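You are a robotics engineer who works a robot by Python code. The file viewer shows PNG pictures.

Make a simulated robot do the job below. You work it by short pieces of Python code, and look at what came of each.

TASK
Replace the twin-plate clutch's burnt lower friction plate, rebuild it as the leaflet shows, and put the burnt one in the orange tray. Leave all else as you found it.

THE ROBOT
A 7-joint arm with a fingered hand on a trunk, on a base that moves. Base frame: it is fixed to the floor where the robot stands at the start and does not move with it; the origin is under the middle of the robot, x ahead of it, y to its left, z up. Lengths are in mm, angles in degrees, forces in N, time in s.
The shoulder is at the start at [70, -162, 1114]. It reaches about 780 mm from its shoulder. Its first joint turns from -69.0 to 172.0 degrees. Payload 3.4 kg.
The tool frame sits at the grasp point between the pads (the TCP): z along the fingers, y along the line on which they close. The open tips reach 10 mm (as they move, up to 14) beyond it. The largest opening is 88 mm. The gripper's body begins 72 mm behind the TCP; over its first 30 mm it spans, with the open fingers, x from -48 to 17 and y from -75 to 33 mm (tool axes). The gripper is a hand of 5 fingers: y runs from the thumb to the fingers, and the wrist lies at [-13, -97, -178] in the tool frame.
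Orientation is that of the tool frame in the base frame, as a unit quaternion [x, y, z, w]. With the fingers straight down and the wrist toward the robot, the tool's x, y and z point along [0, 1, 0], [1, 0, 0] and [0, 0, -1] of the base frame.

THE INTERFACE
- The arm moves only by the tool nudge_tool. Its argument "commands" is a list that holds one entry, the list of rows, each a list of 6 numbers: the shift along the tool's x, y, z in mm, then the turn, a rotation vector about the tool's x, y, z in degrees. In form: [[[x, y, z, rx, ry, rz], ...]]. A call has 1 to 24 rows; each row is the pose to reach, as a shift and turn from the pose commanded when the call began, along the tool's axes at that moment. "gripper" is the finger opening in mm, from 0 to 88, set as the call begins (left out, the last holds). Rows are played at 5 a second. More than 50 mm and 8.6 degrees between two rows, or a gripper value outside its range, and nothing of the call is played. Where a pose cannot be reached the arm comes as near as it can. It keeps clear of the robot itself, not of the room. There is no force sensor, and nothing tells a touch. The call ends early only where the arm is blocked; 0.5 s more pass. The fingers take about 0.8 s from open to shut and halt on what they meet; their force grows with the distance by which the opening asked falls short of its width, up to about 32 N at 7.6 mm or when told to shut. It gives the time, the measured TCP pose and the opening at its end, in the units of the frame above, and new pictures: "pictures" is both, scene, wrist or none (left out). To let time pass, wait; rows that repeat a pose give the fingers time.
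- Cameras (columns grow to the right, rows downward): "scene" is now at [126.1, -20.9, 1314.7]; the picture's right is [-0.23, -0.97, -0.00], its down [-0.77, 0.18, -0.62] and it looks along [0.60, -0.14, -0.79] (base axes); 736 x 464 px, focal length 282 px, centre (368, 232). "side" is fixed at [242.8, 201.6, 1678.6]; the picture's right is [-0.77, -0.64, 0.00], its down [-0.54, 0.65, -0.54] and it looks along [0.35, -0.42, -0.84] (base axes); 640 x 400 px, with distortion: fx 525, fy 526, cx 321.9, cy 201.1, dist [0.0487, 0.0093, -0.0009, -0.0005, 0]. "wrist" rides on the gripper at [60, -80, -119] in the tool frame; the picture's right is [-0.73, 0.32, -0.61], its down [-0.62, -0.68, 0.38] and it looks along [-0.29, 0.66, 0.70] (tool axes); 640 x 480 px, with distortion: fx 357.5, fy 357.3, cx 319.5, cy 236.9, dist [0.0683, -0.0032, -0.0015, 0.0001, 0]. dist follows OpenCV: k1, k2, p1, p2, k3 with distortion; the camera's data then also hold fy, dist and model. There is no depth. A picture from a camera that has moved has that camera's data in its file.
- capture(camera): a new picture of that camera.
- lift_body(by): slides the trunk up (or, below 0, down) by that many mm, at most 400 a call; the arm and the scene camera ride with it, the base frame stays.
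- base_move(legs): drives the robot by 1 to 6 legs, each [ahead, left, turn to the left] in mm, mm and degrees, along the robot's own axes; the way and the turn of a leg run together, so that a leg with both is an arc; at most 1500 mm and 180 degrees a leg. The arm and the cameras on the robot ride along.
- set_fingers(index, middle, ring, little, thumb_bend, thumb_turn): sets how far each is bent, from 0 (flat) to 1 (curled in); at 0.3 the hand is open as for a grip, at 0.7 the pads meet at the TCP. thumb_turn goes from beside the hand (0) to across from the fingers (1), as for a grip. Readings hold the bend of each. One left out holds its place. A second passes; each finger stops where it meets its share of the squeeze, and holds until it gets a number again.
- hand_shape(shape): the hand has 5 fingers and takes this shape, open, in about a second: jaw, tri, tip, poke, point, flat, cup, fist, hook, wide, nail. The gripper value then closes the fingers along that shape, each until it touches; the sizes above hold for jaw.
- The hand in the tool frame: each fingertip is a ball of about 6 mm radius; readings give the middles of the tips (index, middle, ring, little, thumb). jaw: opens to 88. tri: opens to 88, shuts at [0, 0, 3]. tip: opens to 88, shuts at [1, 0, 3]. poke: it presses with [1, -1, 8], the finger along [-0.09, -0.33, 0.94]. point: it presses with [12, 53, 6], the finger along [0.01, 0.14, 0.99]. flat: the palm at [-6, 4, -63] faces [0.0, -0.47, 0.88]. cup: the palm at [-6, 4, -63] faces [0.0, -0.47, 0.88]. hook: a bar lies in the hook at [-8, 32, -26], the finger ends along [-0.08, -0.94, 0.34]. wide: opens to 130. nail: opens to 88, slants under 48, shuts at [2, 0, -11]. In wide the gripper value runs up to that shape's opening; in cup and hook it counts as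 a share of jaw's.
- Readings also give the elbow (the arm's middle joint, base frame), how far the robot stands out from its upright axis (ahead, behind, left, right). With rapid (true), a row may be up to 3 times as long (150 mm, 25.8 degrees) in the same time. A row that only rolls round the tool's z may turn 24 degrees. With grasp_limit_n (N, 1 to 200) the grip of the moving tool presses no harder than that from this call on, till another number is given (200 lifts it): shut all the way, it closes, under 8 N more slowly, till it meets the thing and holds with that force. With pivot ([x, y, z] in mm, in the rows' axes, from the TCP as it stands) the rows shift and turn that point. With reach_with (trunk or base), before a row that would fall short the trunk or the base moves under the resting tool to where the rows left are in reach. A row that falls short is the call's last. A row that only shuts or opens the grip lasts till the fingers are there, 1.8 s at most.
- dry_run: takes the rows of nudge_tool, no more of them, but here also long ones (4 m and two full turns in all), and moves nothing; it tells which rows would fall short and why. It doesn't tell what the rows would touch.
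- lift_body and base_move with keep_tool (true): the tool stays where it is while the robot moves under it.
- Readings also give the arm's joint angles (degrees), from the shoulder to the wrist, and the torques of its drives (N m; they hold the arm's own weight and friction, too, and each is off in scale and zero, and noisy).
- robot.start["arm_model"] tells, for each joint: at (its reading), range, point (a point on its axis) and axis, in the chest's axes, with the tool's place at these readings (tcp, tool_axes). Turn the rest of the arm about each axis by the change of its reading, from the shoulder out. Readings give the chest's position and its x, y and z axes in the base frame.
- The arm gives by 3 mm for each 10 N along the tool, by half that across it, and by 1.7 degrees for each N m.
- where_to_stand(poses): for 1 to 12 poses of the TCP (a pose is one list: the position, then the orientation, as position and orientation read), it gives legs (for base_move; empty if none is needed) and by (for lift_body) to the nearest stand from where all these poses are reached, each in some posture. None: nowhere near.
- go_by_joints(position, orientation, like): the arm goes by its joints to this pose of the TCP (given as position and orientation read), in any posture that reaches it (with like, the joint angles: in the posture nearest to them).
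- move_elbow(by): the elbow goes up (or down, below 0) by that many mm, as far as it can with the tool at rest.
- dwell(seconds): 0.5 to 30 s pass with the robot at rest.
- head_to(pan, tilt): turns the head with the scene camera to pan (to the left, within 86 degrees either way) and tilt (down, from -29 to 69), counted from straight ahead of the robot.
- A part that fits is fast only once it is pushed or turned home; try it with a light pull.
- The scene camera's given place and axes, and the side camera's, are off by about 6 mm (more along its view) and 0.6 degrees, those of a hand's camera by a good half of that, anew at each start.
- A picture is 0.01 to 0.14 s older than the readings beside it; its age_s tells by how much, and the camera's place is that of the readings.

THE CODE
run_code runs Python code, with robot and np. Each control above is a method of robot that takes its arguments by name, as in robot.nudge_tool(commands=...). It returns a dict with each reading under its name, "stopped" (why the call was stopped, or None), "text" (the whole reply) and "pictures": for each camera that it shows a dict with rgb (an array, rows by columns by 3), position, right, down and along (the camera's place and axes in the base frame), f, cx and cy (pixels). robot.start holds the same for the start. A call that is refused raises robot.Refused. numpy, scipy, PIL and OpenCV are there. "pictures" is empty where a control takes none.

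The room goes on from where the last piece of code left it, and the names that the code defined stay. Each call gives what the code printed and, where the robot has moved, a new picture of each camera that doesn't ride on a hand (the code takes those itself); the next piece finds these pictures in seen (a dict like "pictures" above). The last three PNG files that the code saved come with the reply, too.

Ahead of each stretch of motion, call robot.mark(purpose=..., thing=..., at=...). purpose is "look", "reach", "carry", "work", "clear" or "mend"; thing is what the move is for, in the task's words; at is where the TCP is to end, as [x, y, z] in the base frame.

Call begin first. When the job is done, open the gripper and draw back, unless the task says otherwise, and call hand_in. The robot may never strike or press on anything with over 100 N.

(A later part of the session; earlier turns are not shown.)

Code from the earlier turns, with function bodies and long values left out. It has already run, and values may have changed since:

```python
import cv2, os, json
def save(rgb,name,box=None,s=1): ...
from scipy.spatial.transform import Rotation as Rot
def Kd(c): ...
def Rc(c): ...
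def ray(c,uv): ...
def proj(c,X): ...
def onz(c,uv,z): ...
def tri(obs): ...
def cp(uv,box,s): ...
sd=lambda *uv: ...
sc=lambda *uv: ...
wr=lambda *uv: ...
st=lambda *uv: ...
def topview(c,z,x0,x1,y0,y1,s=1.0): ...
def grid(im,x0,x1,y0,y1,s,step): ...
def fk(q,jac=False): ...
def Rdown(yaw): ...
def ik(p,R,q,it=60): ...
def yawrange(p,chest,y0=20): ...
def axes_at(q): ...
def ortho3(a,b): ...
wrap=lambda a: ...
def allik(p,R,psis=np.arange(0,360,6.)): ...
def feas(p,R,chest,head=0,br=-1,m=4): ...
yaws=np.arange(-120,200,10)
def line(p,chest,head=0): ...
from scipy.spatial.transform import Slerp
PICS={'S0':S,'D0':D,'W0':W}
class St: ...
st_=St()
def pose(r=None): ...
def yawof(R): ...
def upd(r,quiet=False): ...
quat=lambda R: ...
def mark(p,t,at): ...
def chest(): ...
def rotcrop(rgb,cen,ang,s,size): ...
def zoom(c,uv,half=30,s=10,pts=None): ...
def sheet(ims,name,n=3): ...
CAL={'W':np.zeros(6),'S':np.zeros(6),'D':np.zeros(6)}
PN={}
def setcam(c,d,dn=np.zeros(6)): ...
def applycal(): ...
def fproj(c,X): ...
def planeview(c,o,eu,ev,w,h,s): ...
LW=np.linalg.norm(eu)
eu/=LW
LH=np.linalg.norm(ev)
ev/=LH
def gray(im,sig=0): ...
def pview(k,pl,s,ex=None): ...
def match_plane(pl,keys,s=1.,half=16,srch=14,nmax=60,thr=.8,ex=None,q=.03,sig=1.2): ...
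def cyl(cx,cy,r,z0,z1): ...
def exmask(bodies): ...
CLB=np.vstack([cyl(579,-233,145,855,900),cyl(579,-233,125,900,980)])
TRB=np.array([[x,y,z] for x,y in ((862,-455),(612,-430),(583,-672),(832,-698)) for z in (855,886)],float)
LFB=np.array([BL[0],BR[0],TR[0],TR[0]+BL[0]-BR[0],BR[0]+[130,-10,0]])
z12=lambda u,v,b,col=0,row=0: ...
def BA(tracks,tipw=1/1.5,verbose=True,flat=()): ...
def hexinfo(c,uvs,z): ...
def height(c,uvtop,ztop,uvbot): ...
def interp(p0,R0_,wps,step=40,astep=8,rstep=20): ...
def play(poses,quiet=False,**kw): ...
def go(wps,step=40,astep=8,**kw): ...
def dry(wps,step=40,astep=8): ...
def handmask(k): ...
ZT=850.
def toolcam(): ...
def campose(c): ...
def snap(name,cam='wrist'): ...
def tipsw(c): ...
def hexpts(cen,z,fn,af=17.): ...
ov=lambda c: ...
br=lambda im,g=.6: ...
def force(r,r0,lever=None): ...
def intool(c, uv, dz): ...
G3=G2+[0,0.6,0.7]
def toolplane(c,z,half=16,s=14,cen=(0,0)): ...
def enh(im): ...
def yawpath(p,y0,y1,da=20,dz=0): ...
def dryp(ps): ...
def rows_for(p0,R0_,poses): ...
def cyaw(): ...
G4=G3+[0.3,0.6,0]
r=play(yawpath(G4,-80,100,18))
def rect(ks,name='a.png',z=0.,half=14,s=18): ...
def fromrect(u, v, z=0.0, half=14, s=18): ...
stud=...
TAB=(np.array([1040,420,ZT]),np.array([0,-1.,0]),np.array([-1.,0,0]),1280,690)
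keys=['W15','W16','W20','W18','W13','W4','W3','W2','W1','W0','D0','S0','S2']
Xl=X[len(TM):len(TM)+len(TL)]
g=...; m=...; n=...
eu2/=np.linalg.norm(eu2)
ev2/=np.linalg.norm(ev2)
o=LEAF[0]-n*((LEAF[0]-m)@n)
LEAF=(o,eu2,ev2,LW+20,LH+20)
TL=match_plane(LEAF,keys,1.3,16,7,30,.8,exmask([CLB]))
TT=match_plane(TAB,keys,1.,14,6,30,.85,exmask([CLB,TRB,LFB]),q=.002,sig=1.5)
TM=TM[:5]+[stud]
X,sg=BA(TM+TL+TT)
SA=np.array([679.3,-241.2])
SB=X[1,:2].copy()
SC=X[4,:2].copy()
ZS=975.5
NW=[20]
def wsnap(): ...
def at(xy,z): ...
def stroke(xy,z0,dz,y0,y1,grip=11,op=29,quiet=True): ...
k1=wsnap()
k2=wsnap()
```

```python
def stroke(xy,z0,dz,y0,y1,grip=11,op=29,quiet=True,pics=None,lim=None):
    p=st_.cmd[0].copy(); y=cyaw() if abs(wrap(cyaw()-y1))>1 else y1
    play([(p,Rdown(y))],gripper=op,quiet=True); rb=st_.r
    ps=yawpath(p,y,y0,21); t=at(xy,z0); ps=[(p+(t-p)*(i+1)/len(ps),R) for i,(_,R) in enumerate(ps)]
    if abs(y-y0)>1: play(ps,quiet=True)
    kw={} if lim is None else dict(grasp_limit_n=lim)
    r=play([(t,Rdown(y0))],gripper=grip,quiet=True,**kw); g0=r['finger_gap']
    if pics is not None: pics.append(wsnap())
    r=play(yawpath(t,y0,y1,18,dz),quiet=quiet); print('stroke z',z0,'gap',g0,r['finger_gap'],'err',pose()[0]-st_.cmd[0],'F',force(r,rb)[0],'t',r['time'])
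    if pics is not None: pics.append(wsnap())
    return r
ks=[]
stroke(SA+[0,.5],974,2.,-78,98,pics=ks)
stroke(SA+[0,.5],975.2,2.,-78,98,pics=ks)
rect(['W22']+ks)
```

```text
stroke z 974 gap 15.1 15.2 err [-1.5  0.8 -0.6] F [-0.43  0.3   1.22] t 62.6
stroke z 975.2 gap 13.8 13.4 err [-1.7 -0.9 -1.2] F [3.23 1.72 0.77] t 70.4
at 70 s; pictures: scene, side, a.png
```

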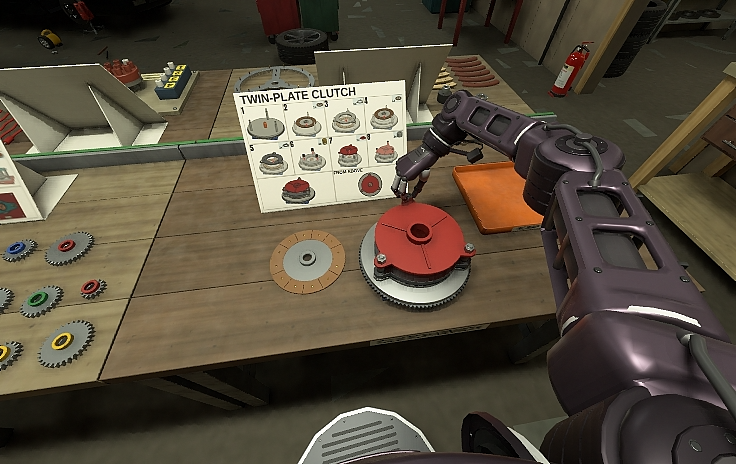

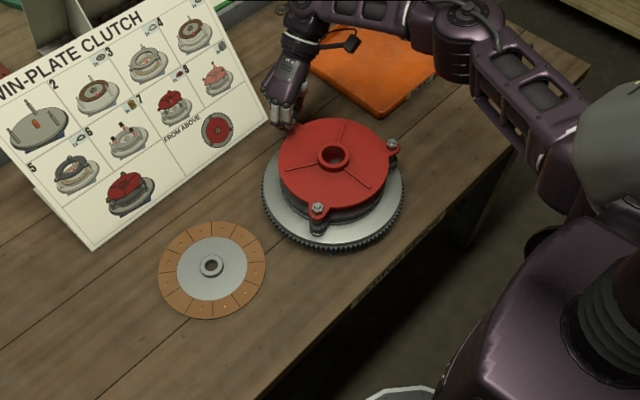

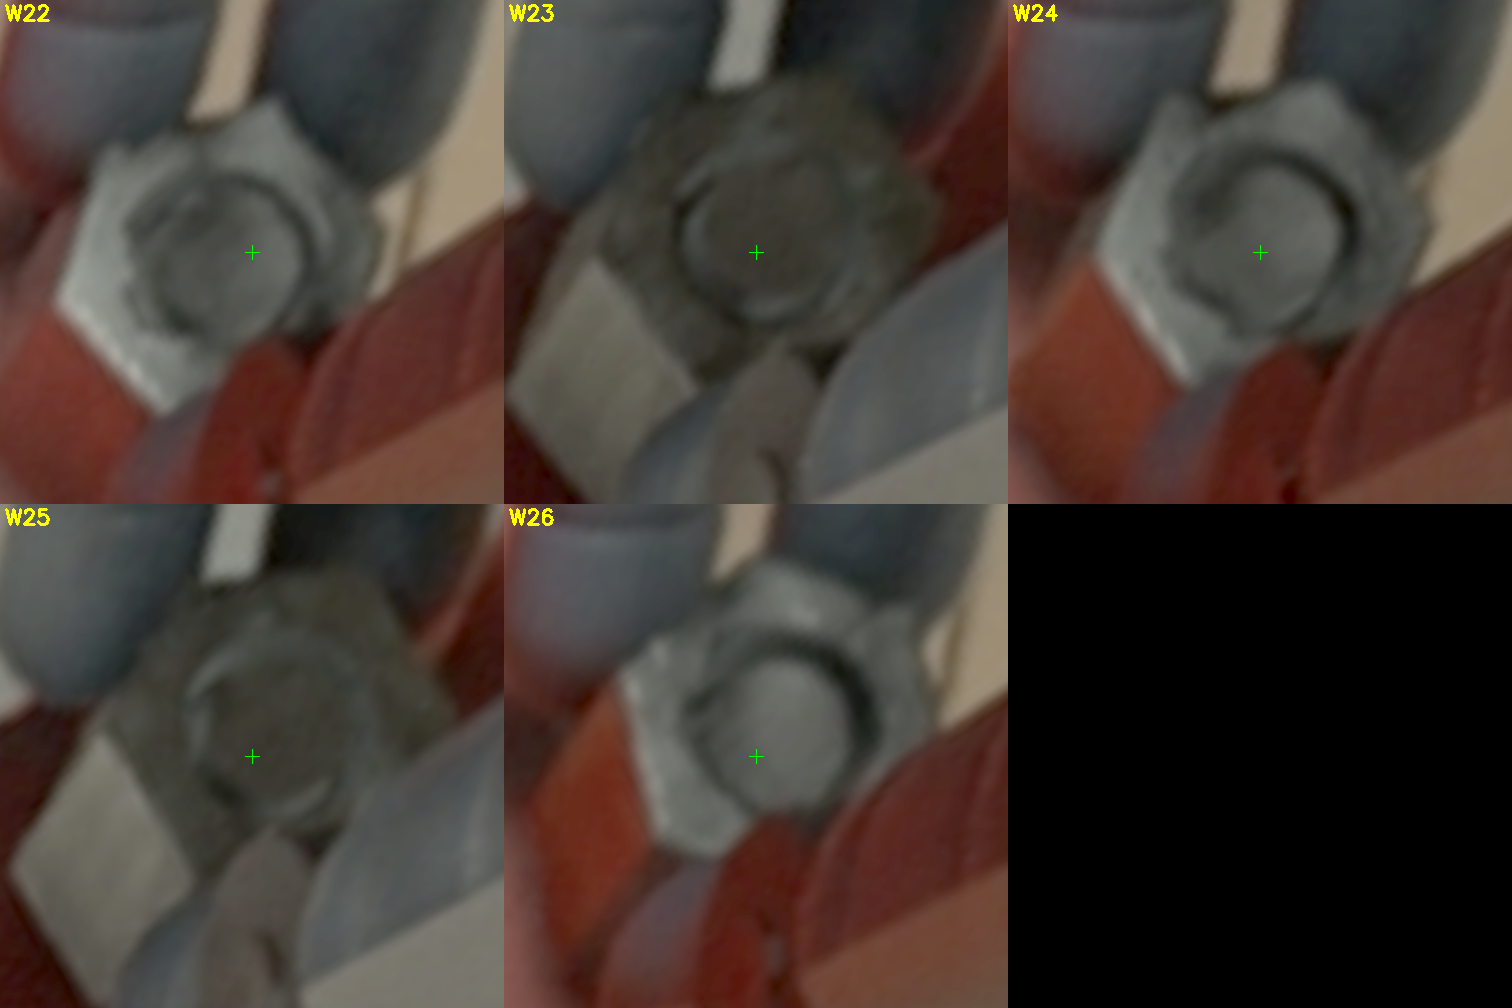

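```python
ks=[]
stroke(SA+[-.7,.2],973.5,6.,-78,98,pics=ks)
rect(['W26']+ks)
print(st_.r['fingertips'])
```

```text
stroke z 973.5 gap 15.3 12.0 err [ 0.8  0.5 -0.7] F [-2.12  0.07  1.25] t 78.3
[[7.1, 10.8, 2.8], [-7.0, 10.1, 2.9], [-21.1, -4.3, -53.4], [-30.8, -4.5, -59.6], [0.4, -13.2, 3.0]]
at 78 s; pictures: scene, side, a.png
```

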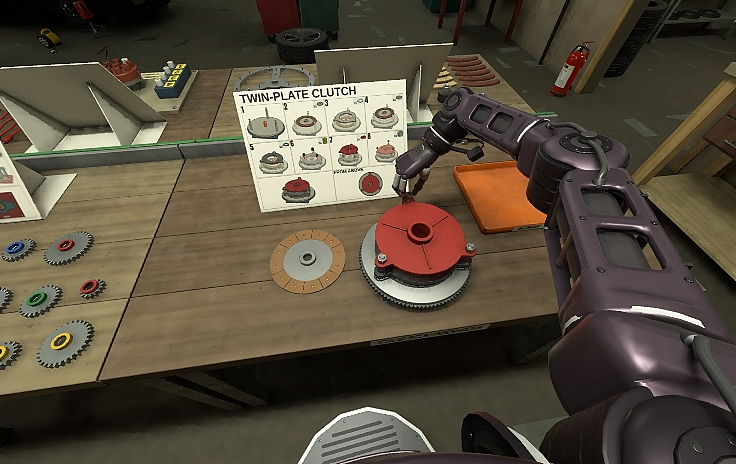

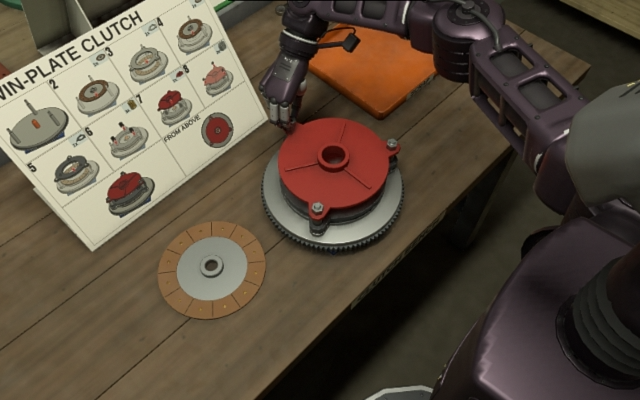

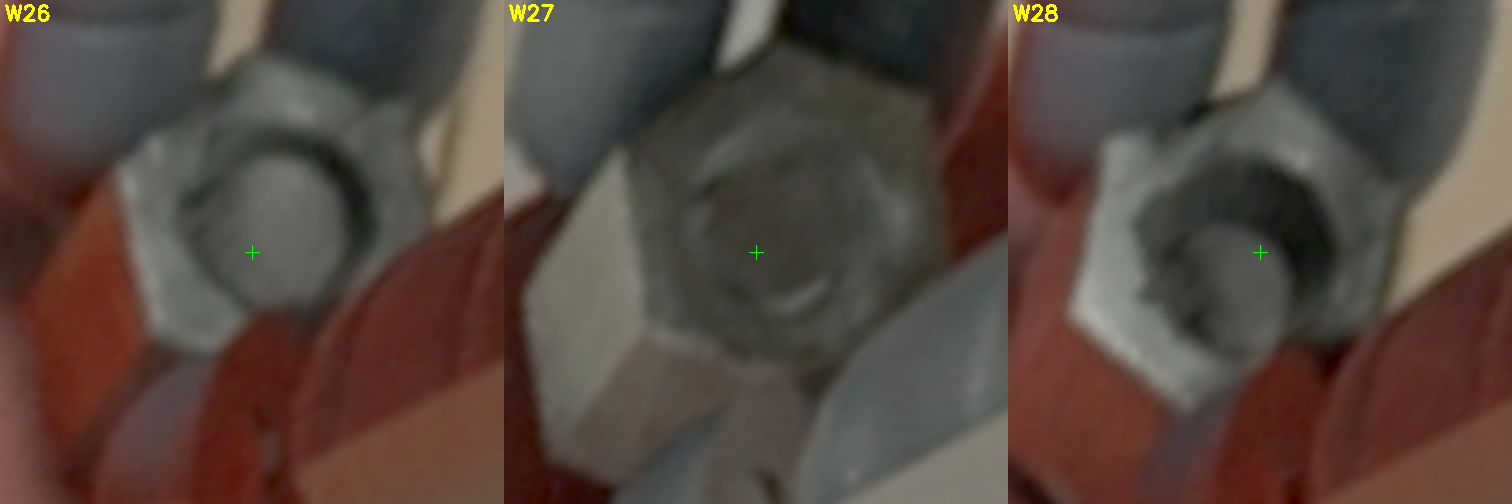

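```python
p=st_.cmd[0].copy()
play([(p,Rdown(98))],gripper=27,quiet=True)
Gp=at(SA,976.); mark('reach','nut',Gp)
r=play([(p+(Gp-p)*i/3,Rdown(98-i*26/3)) for i in (1,2,3)] if False else interp(*st_.cmd,[(Gp,Rdown(74))],40,8)); rb=r; ks=[wsnap()]
r=play([(Gp,Rdown(74))],gripper=8,grasp_limit_n=10); print(r['fingertips'],force(r,rb)[0]); ks.append(wsnap())
mark('work','nut',Gp+[0,0,20])
r=go([(Gp+[0,0,6],Rdown(74))],step=3); print(r['fingertips'],force(r,rb)[0]); ks.append(wsnap())
rect(ks)
```

```text
t=80.8 p [ 680.5 -241.   976.3] yaw 73.9 z-ax [-0.34  0.05] gap 27.6 q [86.2, 47.1, -101.9, 65.7, 129.4, -58.2, -69.9]  
   err [1.2 0.2 0.3] [ 0.05  0.34 -0.1 ]
t=82.1 p [ 680.6 -240.9  976.6] yaw 74.0 z-ax [-0.32  0.16] gap 13.3 q [86.3, 47.1, -102.0, 65.6, 129.5, -58.3, -70.1]  
   err [1.3 0.3 0.6] [0.16 0.32 0.02]
[[6.9, 9.8, 2.4], [-7.3, 12.1, 2.5], [-19.9, -6.5, -49.5], [-29.4, -7.3, -54.5], [1.1, -11.7, 1.5]] [ 1.34 -0.16 -0.68]
t=83.1 p [ 679.8 -241.1  982.6] yaw 74.1 z-ax [-0.32  0.16] gap 12.2 q [86.8, 47.2, -101.8, 65.7, 129.4, -58.9, -69.7]  
   err [0.5 0.1 0.6] [0.16 0.32 0.13]
[[6.9, 9.8, 2.4], [-7.3, 10.9, 2.7], [-21.2, -4.7, -53.9], [-31.6, -5.0, -59.6], [1.1, -11.7, 1.5]] [ 0.33 -0.9   0.37]
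at 83 s; pictures: scene, side, a.png
```

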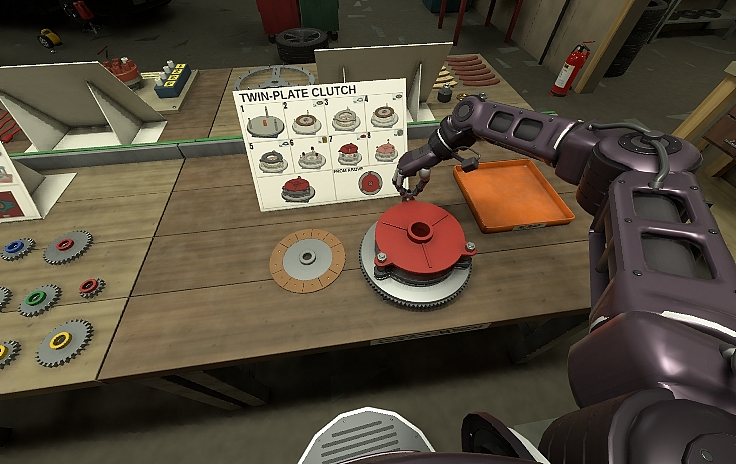

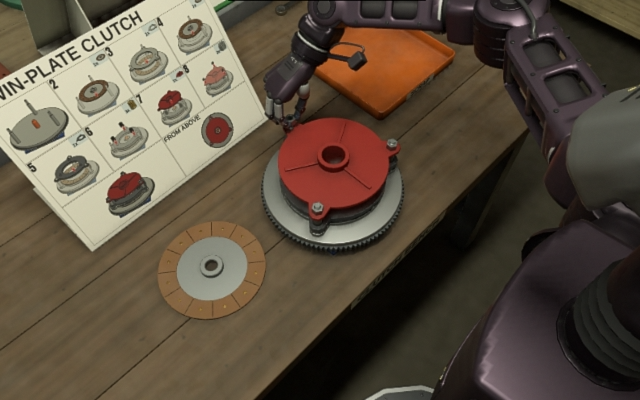

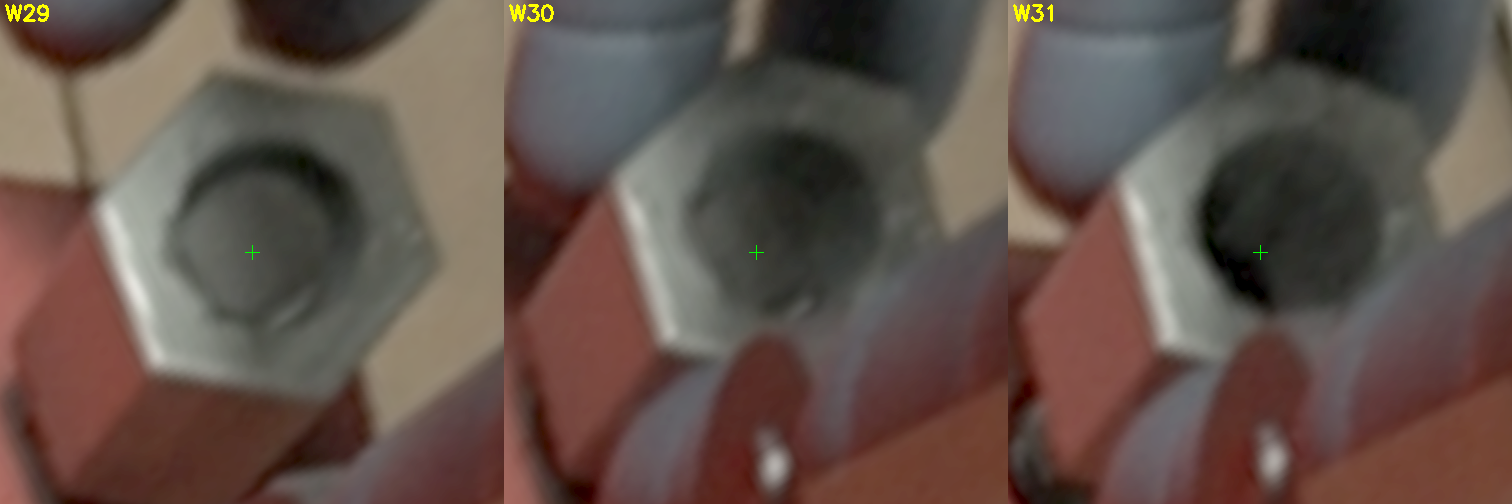

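```python
print(' '*8,''.join('|' if y%90==0 else ' ' for y in yaws))
for p in ([500,-45,861],[490,10,861],[490,65,861],[500,-45,1000],[490,65,1000],at(SB,972),at(SC,972)): print(' '*8,line(p,chest()),p)
PA=np.array([495,60,861.2])
wps=[(at(SA,1005),Rdown(74),12),(np.array([620,-130,1020.]),Rdown(74)),(np.array([510,30,960.]),Rdown(74)),(PA+[0,0,25],Rdown(74))]
print(dry(wps))
```

```text
|        |        |        | 
         ............#################### [500, -45, 861]
         .............#################.. [490, 10, 861]
         ..............##############.... [490, 65, 861]
         ..........####.################# [500, -45, 1000]
         ..............###############... [490, 65, 1000]
         .........####....########....... [ 514.86 -318.67  972.  ]
         .......##.#####################. [ 529.95 -137.83  972.  ]
every row is in reach
fingertips at the last pose, as now bent (base frame): [[491.0, 71.0, 883.0], [505.0, 69.0, 883.0], [514.0, 49.0, 940.0], [524.0, 47.0, 945.0], [491.0, 49.0, 884.0]]
at 83 s; pictures: scene, side
```

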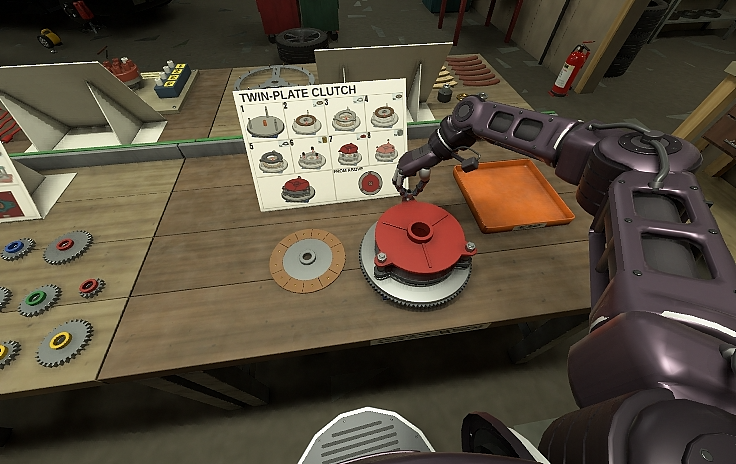

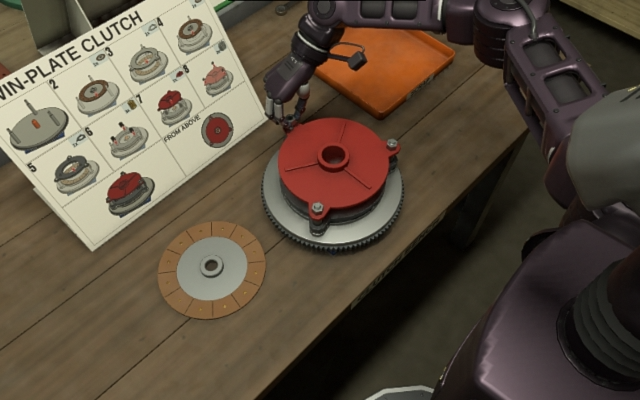

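```python
def smooth(p0,R0_,wps,step=42,astep=8.,rad=40):
    """polyline with rounded corners; wps: (p,R[,step])"""
    Pn=[np.array(p0,float)]+[np.array(w[0],float) for w in wps]; Rs=[R0_]+[w[1] for w in wps]; ss=[w[2] if len(w)>2 else step for w in wps]
    n=len(wps); L=[np.linalg.norm(Pn[i+1]-Pn[i]) for i in range(n)]
    def lin(u):
        i=min(int(u),n-1); f=u-i
        return Pn[i]+(Pn[i+1]-Pn[i])*f
    us=np.linspace(0,n,n*200+1); pts=np.array([lin(u) for u in us])
    for j in range(1,n):
        if min(L[j-1],L[j])<1e-6: continue
        a=min(rad,.45*L[j-1])/L[j-1]; b=min(rad,.45*L[j])/L[j]
        if len(wps[j-1])>2: a=0.0   # slow segments stay straight
        if len(wps[j])>2: b=0.0
        if a==0 or b==0: continue
        m=(us>j-a)&(us<j+b); t=((us[m]-(j-a))/(a+b))[:,None]
        pts[m]=(1-t)**2*lin(j-a)+2*t*(1-t)*Pn[j]+t**2*lin(j+b)
    sl=Slerp(np.arange(n+1),Rot.from_matrix(Rs)); RR=sl(us)
    dp=np.linalg.norm(np.diff(pts,axis=0),axis=1); da=np.degrees((RR[1:]*RR[:-1].inv()).magnitude())
    sp=np.array([ss[min(int(u),n-1)] for u in (us[1:]+us[:-1])/2]); cost=np.r_[0,np.cumsum(np.maximum(dp/sp,da/astep))]
    # keep the ends of slow segments as rows
    knots=sorted({0,n}|{j for j in range(1,n) if len(wps[j-1])>2 or len(wps[j])>2}); out=[]
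    for a,b in zip(knots[:-1],knots[1:]):
        c0,c1=cost[a*200],cost[b*200]; m=max(1,int(np.ceil(c1-c0-1e-6)))
        for c in np.linspace(c0,c1,m+1)[1:]:
            u=np.interp(c,cost+np.arange(len(cost))*1e-12,us) if c<c1-1e-9 else b
            out.append((np.array([np.interp(u,us,pts[:,k]) for k in range(3)]),sl(u).as_matrix()))
    return out
def fly(wps,step=42,rad=40,**kw): return play(smooth(*st_.cmd,wps,step,rad=rad),**kw)
PA=np.array([525,65,861.2]); R74=Rdown(74)
mark('carry','nut',PA)
r=fly([(at(SA,1000),R74,9),(np.array([640,-170,1025.]),R74),(np.array([545,35,975.]),R74),(PA+[0,0,14],R74)]); rb=r
k1=wsnap(); save(PICS[k1]['rgb'],'b.png',None,2); print(r['fingertips']); rect(['W31',k1])
```

```text
t=86.7 p [527.   64.7 876. ] yaw 74.1 z-ax [-0.32  0.16] gap 12.1 q [81.1, 19.0, -117.6, 101.5, 55.4, -27.5, 28.5]  
   err [ 2.  -0.3  0.8] [0.16 0.32 0.13]
[[6.9, 9.8, 2.4], [-7.3, 10.9, 2.7], [-21.4, -2.6, -54.9], [-30.6, -5.2, -59.7], [0.3, -12.2, 2.0]]
at 87 s; pictures: scene, side, b.png, a.png
```

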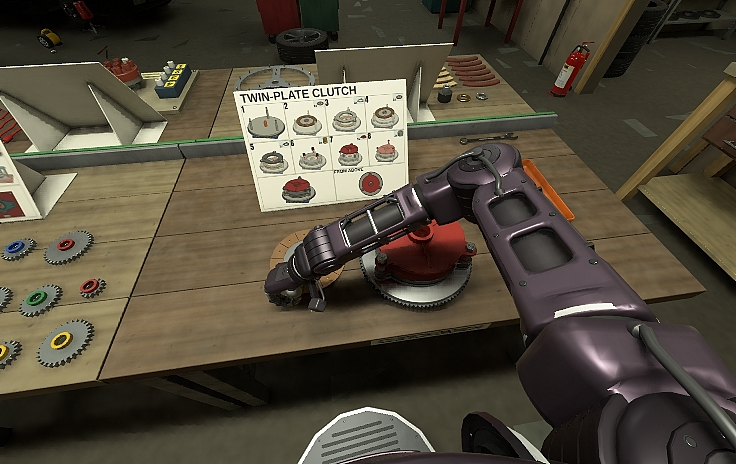

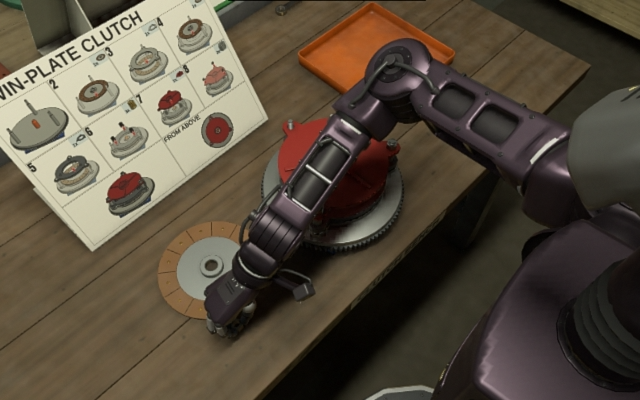

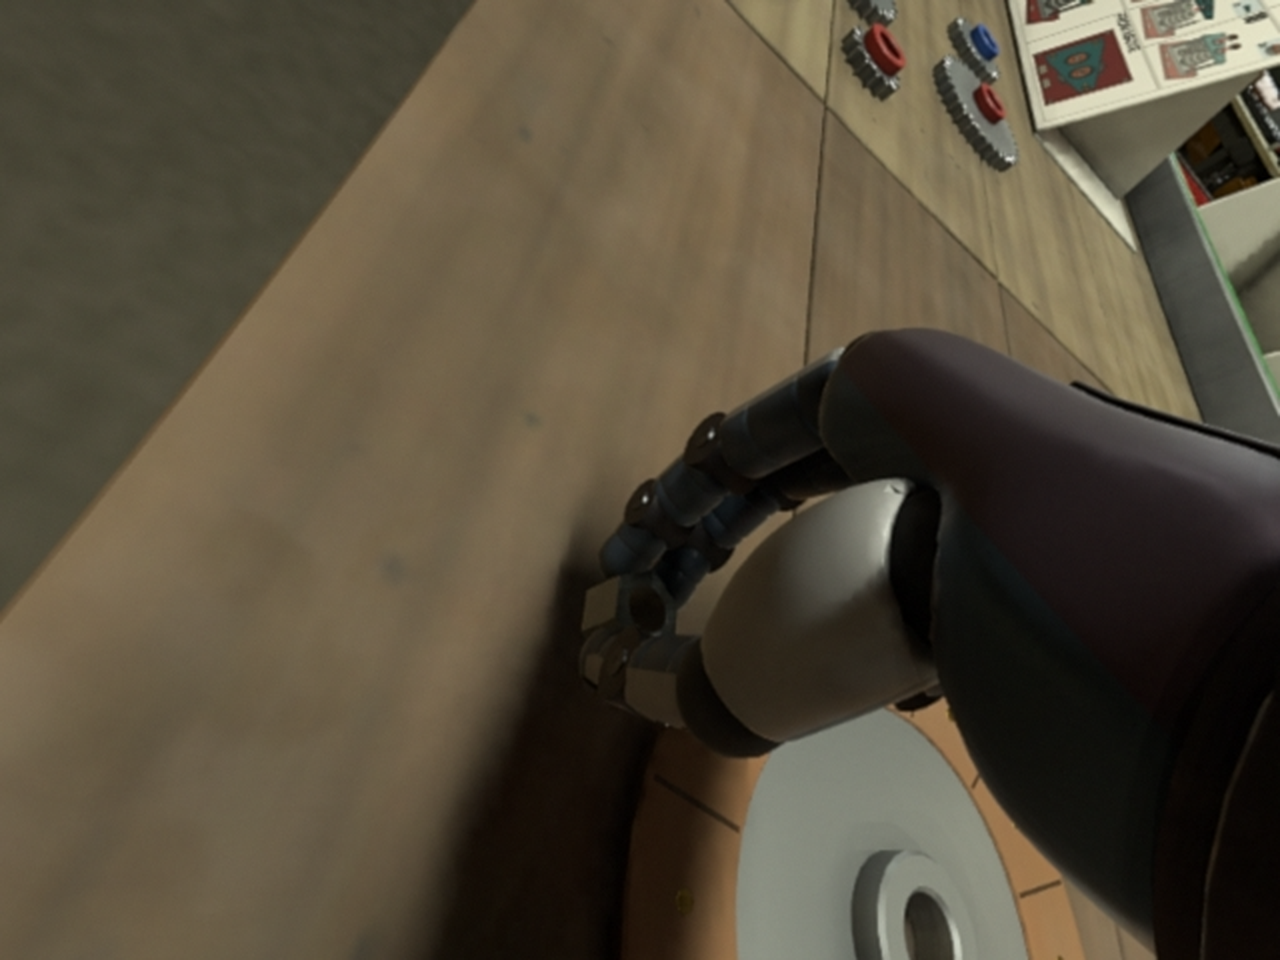

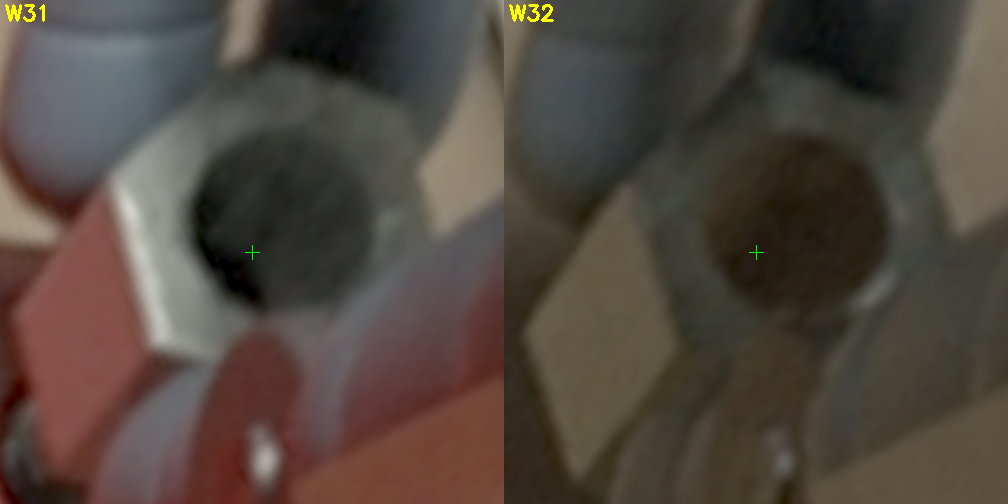

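```python
r=go([(PA+[0,0,-.5],R74)],step=7); print(force(r,rb)[0])
mark('clear','nut',PA+[0,0,30])
play([st_.cmd],gripper=29); kA=wsnap()
NUT={'A':st_.cmd}
R26=Rdown(26)
mark('reach','nut',at(SC,972))
r=fly([(PA+[0,0,25],R74,14),(np.array([520,20,1000.]),Rdown(55)),(at(SC,1012),R26),(at(SC,990),R26)]); k=wsnap()
print(dryp(yawpath(at(SC,972),26,-54,10))); print(dryp(yawpath(at(SC,972),26,206,10)))
rect([kA]); c=PICS[k]; sheet([br(zoom(c,fproj(c,at(SC,971.5)[None])[0],40,10,fproj(c,np.vstack([hexpts(SC,971.5,26),at(SC,ZS)]))))],'b.png')
```

```text
t=87.5 p [526.4  64.1 861.4] yaw 74.1 z-ax [-0.32  0.16] gap 12.1 q [79.1, 18.6, -117.9, 99.5, 54.2, -26.6, 28.0]  
   err [ 1.4 -0.9  0.7] [0.16 0.32 0.13]
[-0.29  0.68 -0.68]
t=89.1 p [526.3  64.2 861.5] yaw 74.1 z-ax [-0.32  0.16] gap 29.5 q [79.1, 18.6, -117.9, 99.6, 54.1, -26.7, 28.0]  
   err [ 1.3 -0.8  0.8] [0.16 0.32 0.13]
t=91.7 p [ 531.2 -140.1  989. ] yaw 26.2 z-ax [0.06 0.1 ] gap 29.5 q [88.7, 59.2, -107.7, 134.7, 42.0, -57.0, 64.8]  
   err [ 1.25 -2.27 -1.  ] [ 0.1  -0.06  0.24]
every row is in reach
fingertips at the last pose, as now bent (base frame): [[548.0, -150.0, 969.0], [536.0, -160.0, 968.0], [510.0, -145.0, 1019.0], [501.0, -150.0, 1024.0], [518.0, -121.0, 970.0]]
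every row is in reach
fingertips at the last pose, as now bent (base frame): [[515.0, -153.0, 969.0], [508.0, -140.0, 968.0], [526.0, -116.0, 1019.0], [523.0, -107.0, 1024.0], [549.0, -129.0, 970.0]]
at 92 s; pictures: scene, side, a.png, b.png
```

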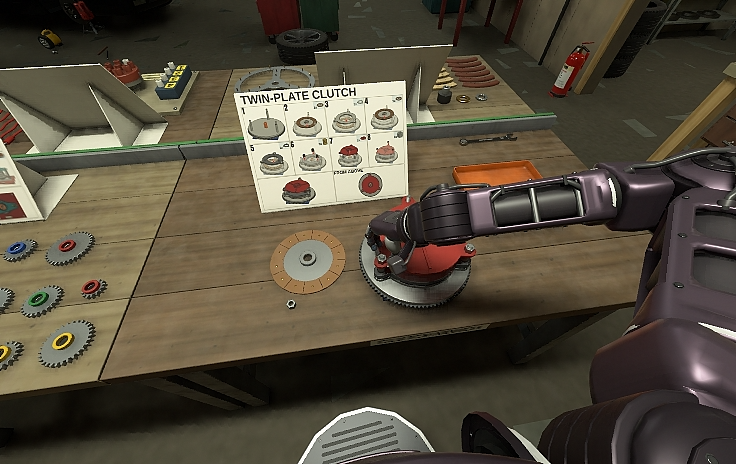

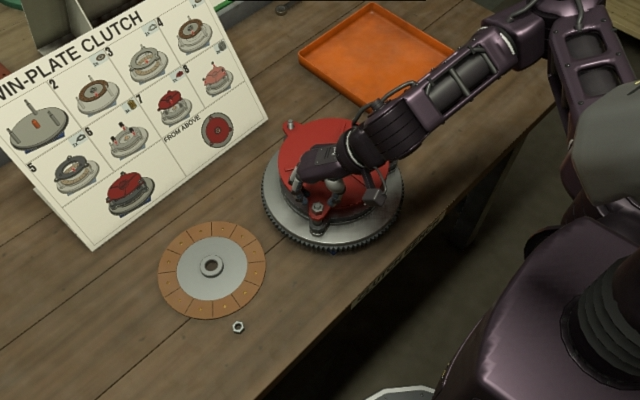

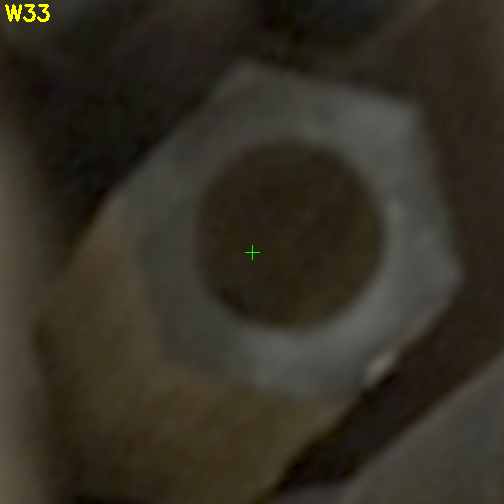

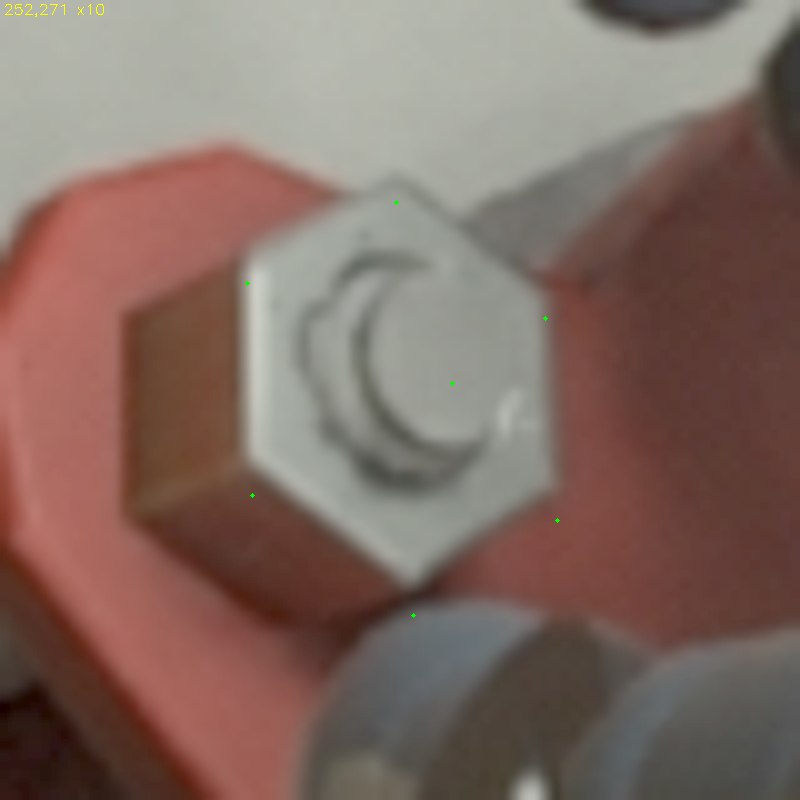

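```python
def loc(k,uv,z):
    """where a pixel lies at height z, in the frame of the commanded poses"""
    c=PICS[k]; p,R=c['cmd']; tc=toolcam(); cc=dict(tc); cc['position']=p+R@tc['position']; cc['right'],cc['down'],cc['along']=Rc(tc)@R.T
    return onz(cc,np.array(uv,float),z)
def cmdcam(k):
    c=PICS[k]; p,R=c['cmd']; tc=toolcam(); cc=dict(tc); cc['position']=p+R@tc['position']; cc['right'],cc['down'],cc['along']=Rc(tc)@R.T; cc['rgb']=c['rgb']; return cc
hx=[cp(p,(252,271),10) for p in ((397,172),(546,288),(558,487),(413,590),(248,464),(243,252))]
print(hexinfo(cmdcam(k),hx,971.5),hexinfo(PICS[k],hx,971.5))
hxC=hx; kC=k
for y in range(-40,201,20):
    Q,E,mg=feas(at(SC,972),Rdown(y),chest(),m=0); Q2,_,mg2=feas(at(SC,972),Rdown(y),chest(),br=1,m=0)
    print(y,len(Q),Q[mg.argmax()] if len(Q) else '',len(Q2),Q2[mg2.argmax()] if len(Q2) else '')
```

```text
(array([ 530.13, -134.81,  971.5 ]), 'AF 17.3', 'flat normal 26.0') (array([ 530.77, -136.66,  971.5 ]), 'AF 17.3', 'flat normal 26.2')
-40 1 [ 114.07   17.49 -142.    130.12   59.52  -74.88  157.39] 1 [ 114.07   17.49 -142.    130.12 -120.48   74.88  -22.61]
-20 3 [ 110.39   28.68 -139.11  134.92   43.3   -75.27  138.91] 3 [ 110.39   28.68 -139.11  134.92 -136.7    75.27  -41.09]
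0 5 [ 106.31   41.08 -134.94  136.62   32.42  -68.    114.62] 5 [ 106.31   41.08 -134.94  136.62 -147.58   68.    -65.38]
20 8 [ 108.49   47.8  -137.6   134.84   28.78  -50.83   93.93] 8 [ 108.49   47.8  -137.6   134.84 -151.22   50.83  -86.07]
40 9 [ 102.08   56.5  -127.99  129.97   42.73  -37.48   56.59] 9 [ 102.08   56.5  -127.99  129.97 -137.27   37.48 -123.41]
60 9 [  91.41   60.47 -113.14  122.95   73.77  -34.39    7.14] 3 [ 110.52   52.8  -138.62  122.95 -109.34   20.13 -162.93]
80 10 [  91.09   57.97 -111.64  114.77  103.03  -37.91  -35.01] 10 [  91.09   57.97 -111.64  114.77  -76.97   37.91  144.99]
100 8 [  90.48   53.35 -110.18  106.38  119.64  -49.    -64.45] 8 [  90.48   53.35 -110.18  106.38  -60.36   49.    115.55]
120 7 [  97.22   45.23 -120.09   98.6   133.45  -57.05  -89.53] 7 [  97.22   45.23 -120.09   98.6   -46.55   57.05   90.47]
140 6 [ 101.39   36.39 -127.83   92.24  140.77  -65.58 -109.84] 6 [ 101.39   36.39 -127.83   92.24  -39.23   65.58   70.16]
160 4 [ 104.43   27.59 -134.53   88.04  143.71  -72.42 -127.49] 4 [ 104.43   27.59 -134.53   88.04  -36.29   72.42   52.51]
180 2 [ 107.27   19.23 -140.68   86.59  143.65  -76.26 -143.61] 2 [ 107.27   19.23 -140.68   86.59  -36.35   76.26   36.39]
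200 2 [ 107.29   15.49 -139.51   88.11  135.26  -80.38 -153.89] 2 [ 107.29   15.49 -139.51   88.11  -44.74   80.38   26.11]
at 92 s; pictures: none, as the robot has not moved
```

```python
GC=np.array([530.,-135.3]); ks=[]
mark('reach','nut',at(GC,971))
r=go([(at(GC,971),R26)],step=10); rb=r; ks.append(wsnap())
r=play([st_.cmd],gripper=9,grasp_limit_n=9); print(r['fingertips'],force(r,rb)[0]); ks.append(wsnap())
mark('work','nut',at(GC,972))
ps=yawpath(at(GC,971),26,176,16,.8); ps=[(p+np.array([-.5,-1.,0])*(i+1)/len(ps),R) for i,(p,R) in enumerate(ps)]
r=play(ps); print(r['fingertips'],r['elbow']); ks.append(wsnap())
rect(ks)
```

```text
t=92.5 p [ 529.2 -137.2  971.1] yaw 26.2 z-ax [ 0.1  -0.06] gap 29.5 q [85.3, 57.9, -108.0, 133.5, 37.8, -56.6, 66.6]  
   err [-0.8 -1.9  0.1] [-0.06 -0.1   0.24]
t=93.9 p [ 529.  -137.4  971. ] yaw 26.2 z-ax [0.06 0.1 ] gap 14.4 q [85.2, 57.9, -108.0, 133.5, 37.8, -56.5, 66.6]  
   err [-1.  -2.1  0. ] [ 0.1  -0.06  0.24]
[[8.4, 11.3, 2.8], [-7.9, 11.6, 3.2], [-20.5, -6.1, -50.3], [-29.9, -7.0, -54.9], [-0.1, -13.9, 1.9]] [ 0.83 -0.19  1.29]
t=96.4 p [ 530.4 -138.2  970.7] yaw 175.8 z-ax [-0.08  0.08] gap 12.0 q [102.0, 25.2, -129.7, 86.4, 136.3, -80.8, -134.4]  
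   err [ 0.9 -1.9 -1.1] [ 0.08  0.08 -0.21]
[[8.4, 9.9, 3.5], [-6.9, 10.6, 2.4], [-22.0, -3.1, -55.5], [-30.6, -5.5, -59.0], [-0.2, -10.0, 2.4]] [472.1, -293.5, 1281.2]
at 96 s; pictures: scene, side, a.png
```

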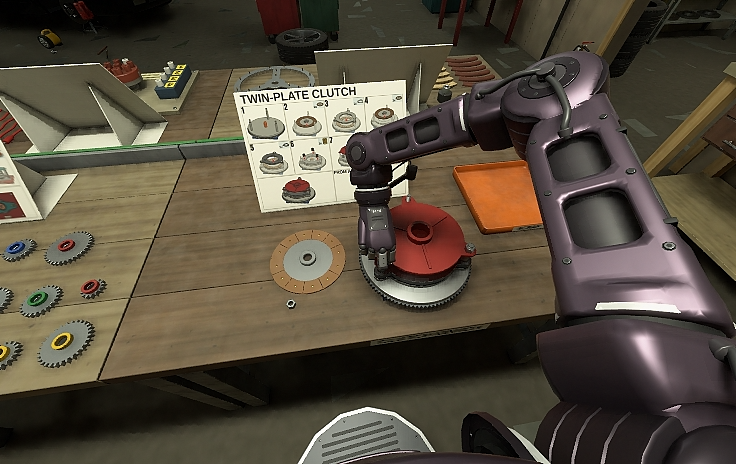

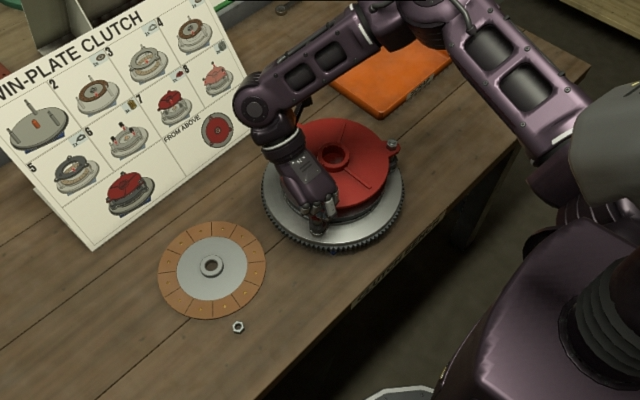

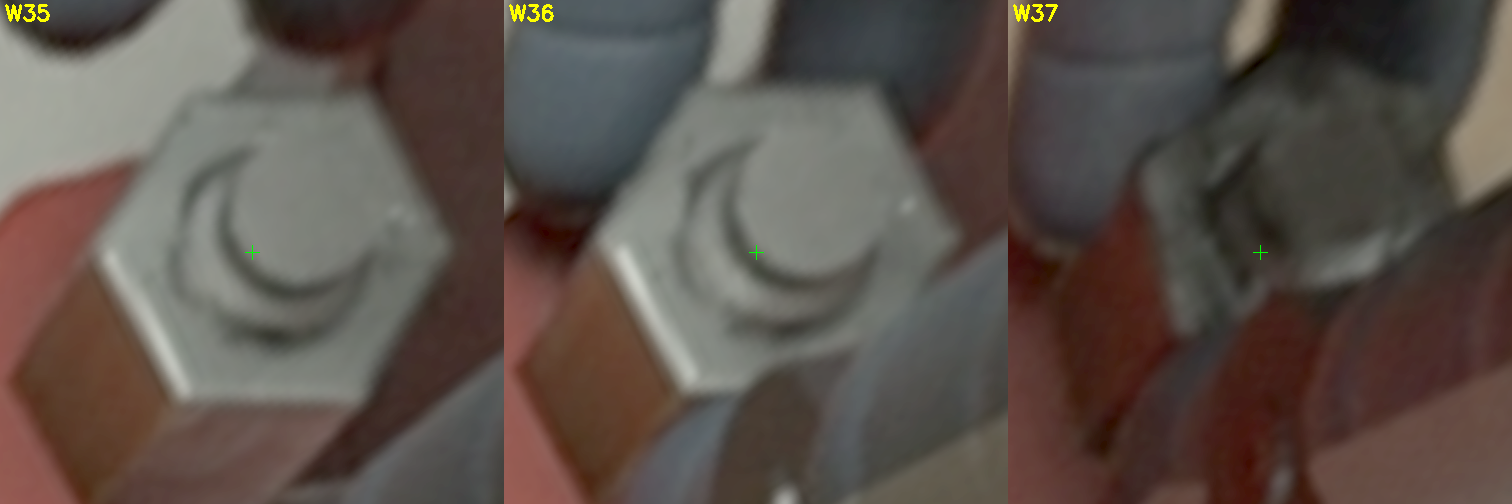

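```python
GC=np.array([529.4,-135.2]); ks=[]
mark('work','nut',at(GC,976))
for i in range(4): stroke(GC,971.6+.95*i,1.,-20,176,grip=9,pics=ks)
rect(ks,half=14,s=14)
```

```text
stroke z 971.6 gap 14.0 11.6 err [ 0.4 -2.8  1. ] F [ 0.77  5.96 -2.28] t 106.7
stroke z 972.5500000000001 gap 13.1 14.3 err [ 1.   -2.6  -0.55] F [1.46 4.36 0.8 ] t 115.4
stroke z 973.5 gap 14.7 12.3 err [ 0.8 -2.1  0.7] F [ 2.29  5.31 -1.4 ] t 123.8
stroke z 974.45 gap 16.8 11.1 err [ 1.2  -2.7  -0.75] F [-0.94  5.57 -1.31] t 132.1
at 132 s; pictures: scene, side, a.png
```

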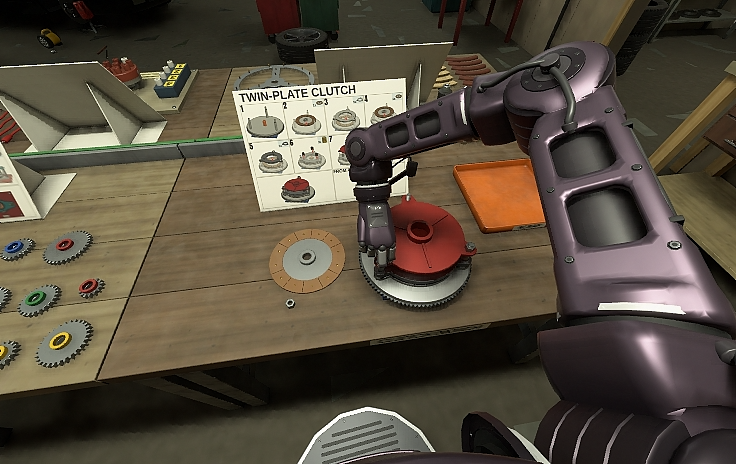

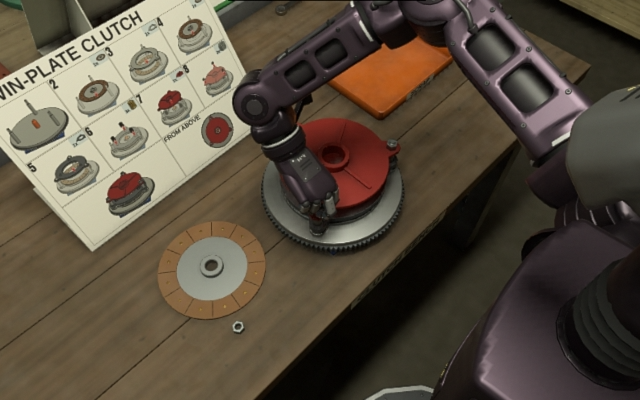

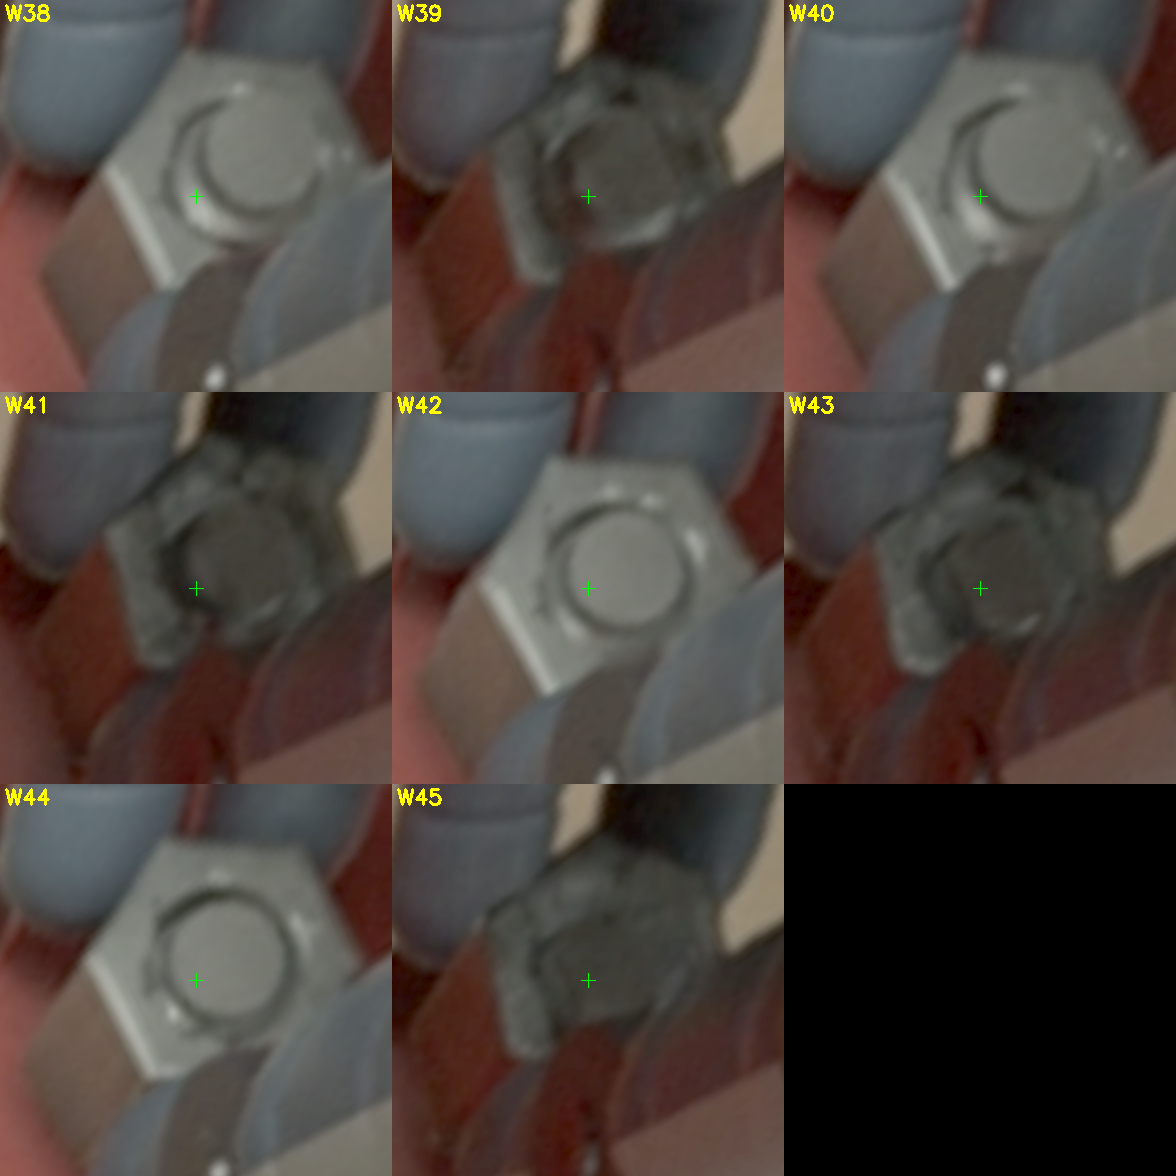

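```python
GC=np.array([529.6,-137.]); ks=[]
stroke(GC,975.,1.,-20,176,grip=9,pics=ks); rb=st_.r
r=go([(at(GC,979),Rdown(176))],step=3); print(force(r,rb)[0]); ks.append(wsnap())
rect(ks)
```

```text
stroke z 975.0 gap 12.1 12.1 err [-0.5  2.5  0.5] F [-1.11 -3.81  1.62] t 140.9
t=141.4 p [ 532.1 -135.6  977.1] yaw 176.2 z-ax [-0.33 -0.15] gap 12.0 q [103.4, 24.9, -130.3, 87.2, 137.2, -81.1, -134.5]  
   err [ 2.5  1.4 -1.9] [-0.15  0.33  0.19]
[-0.01 -1.03  4.37]
at 141 s; pictures: scene, side, a.png
```

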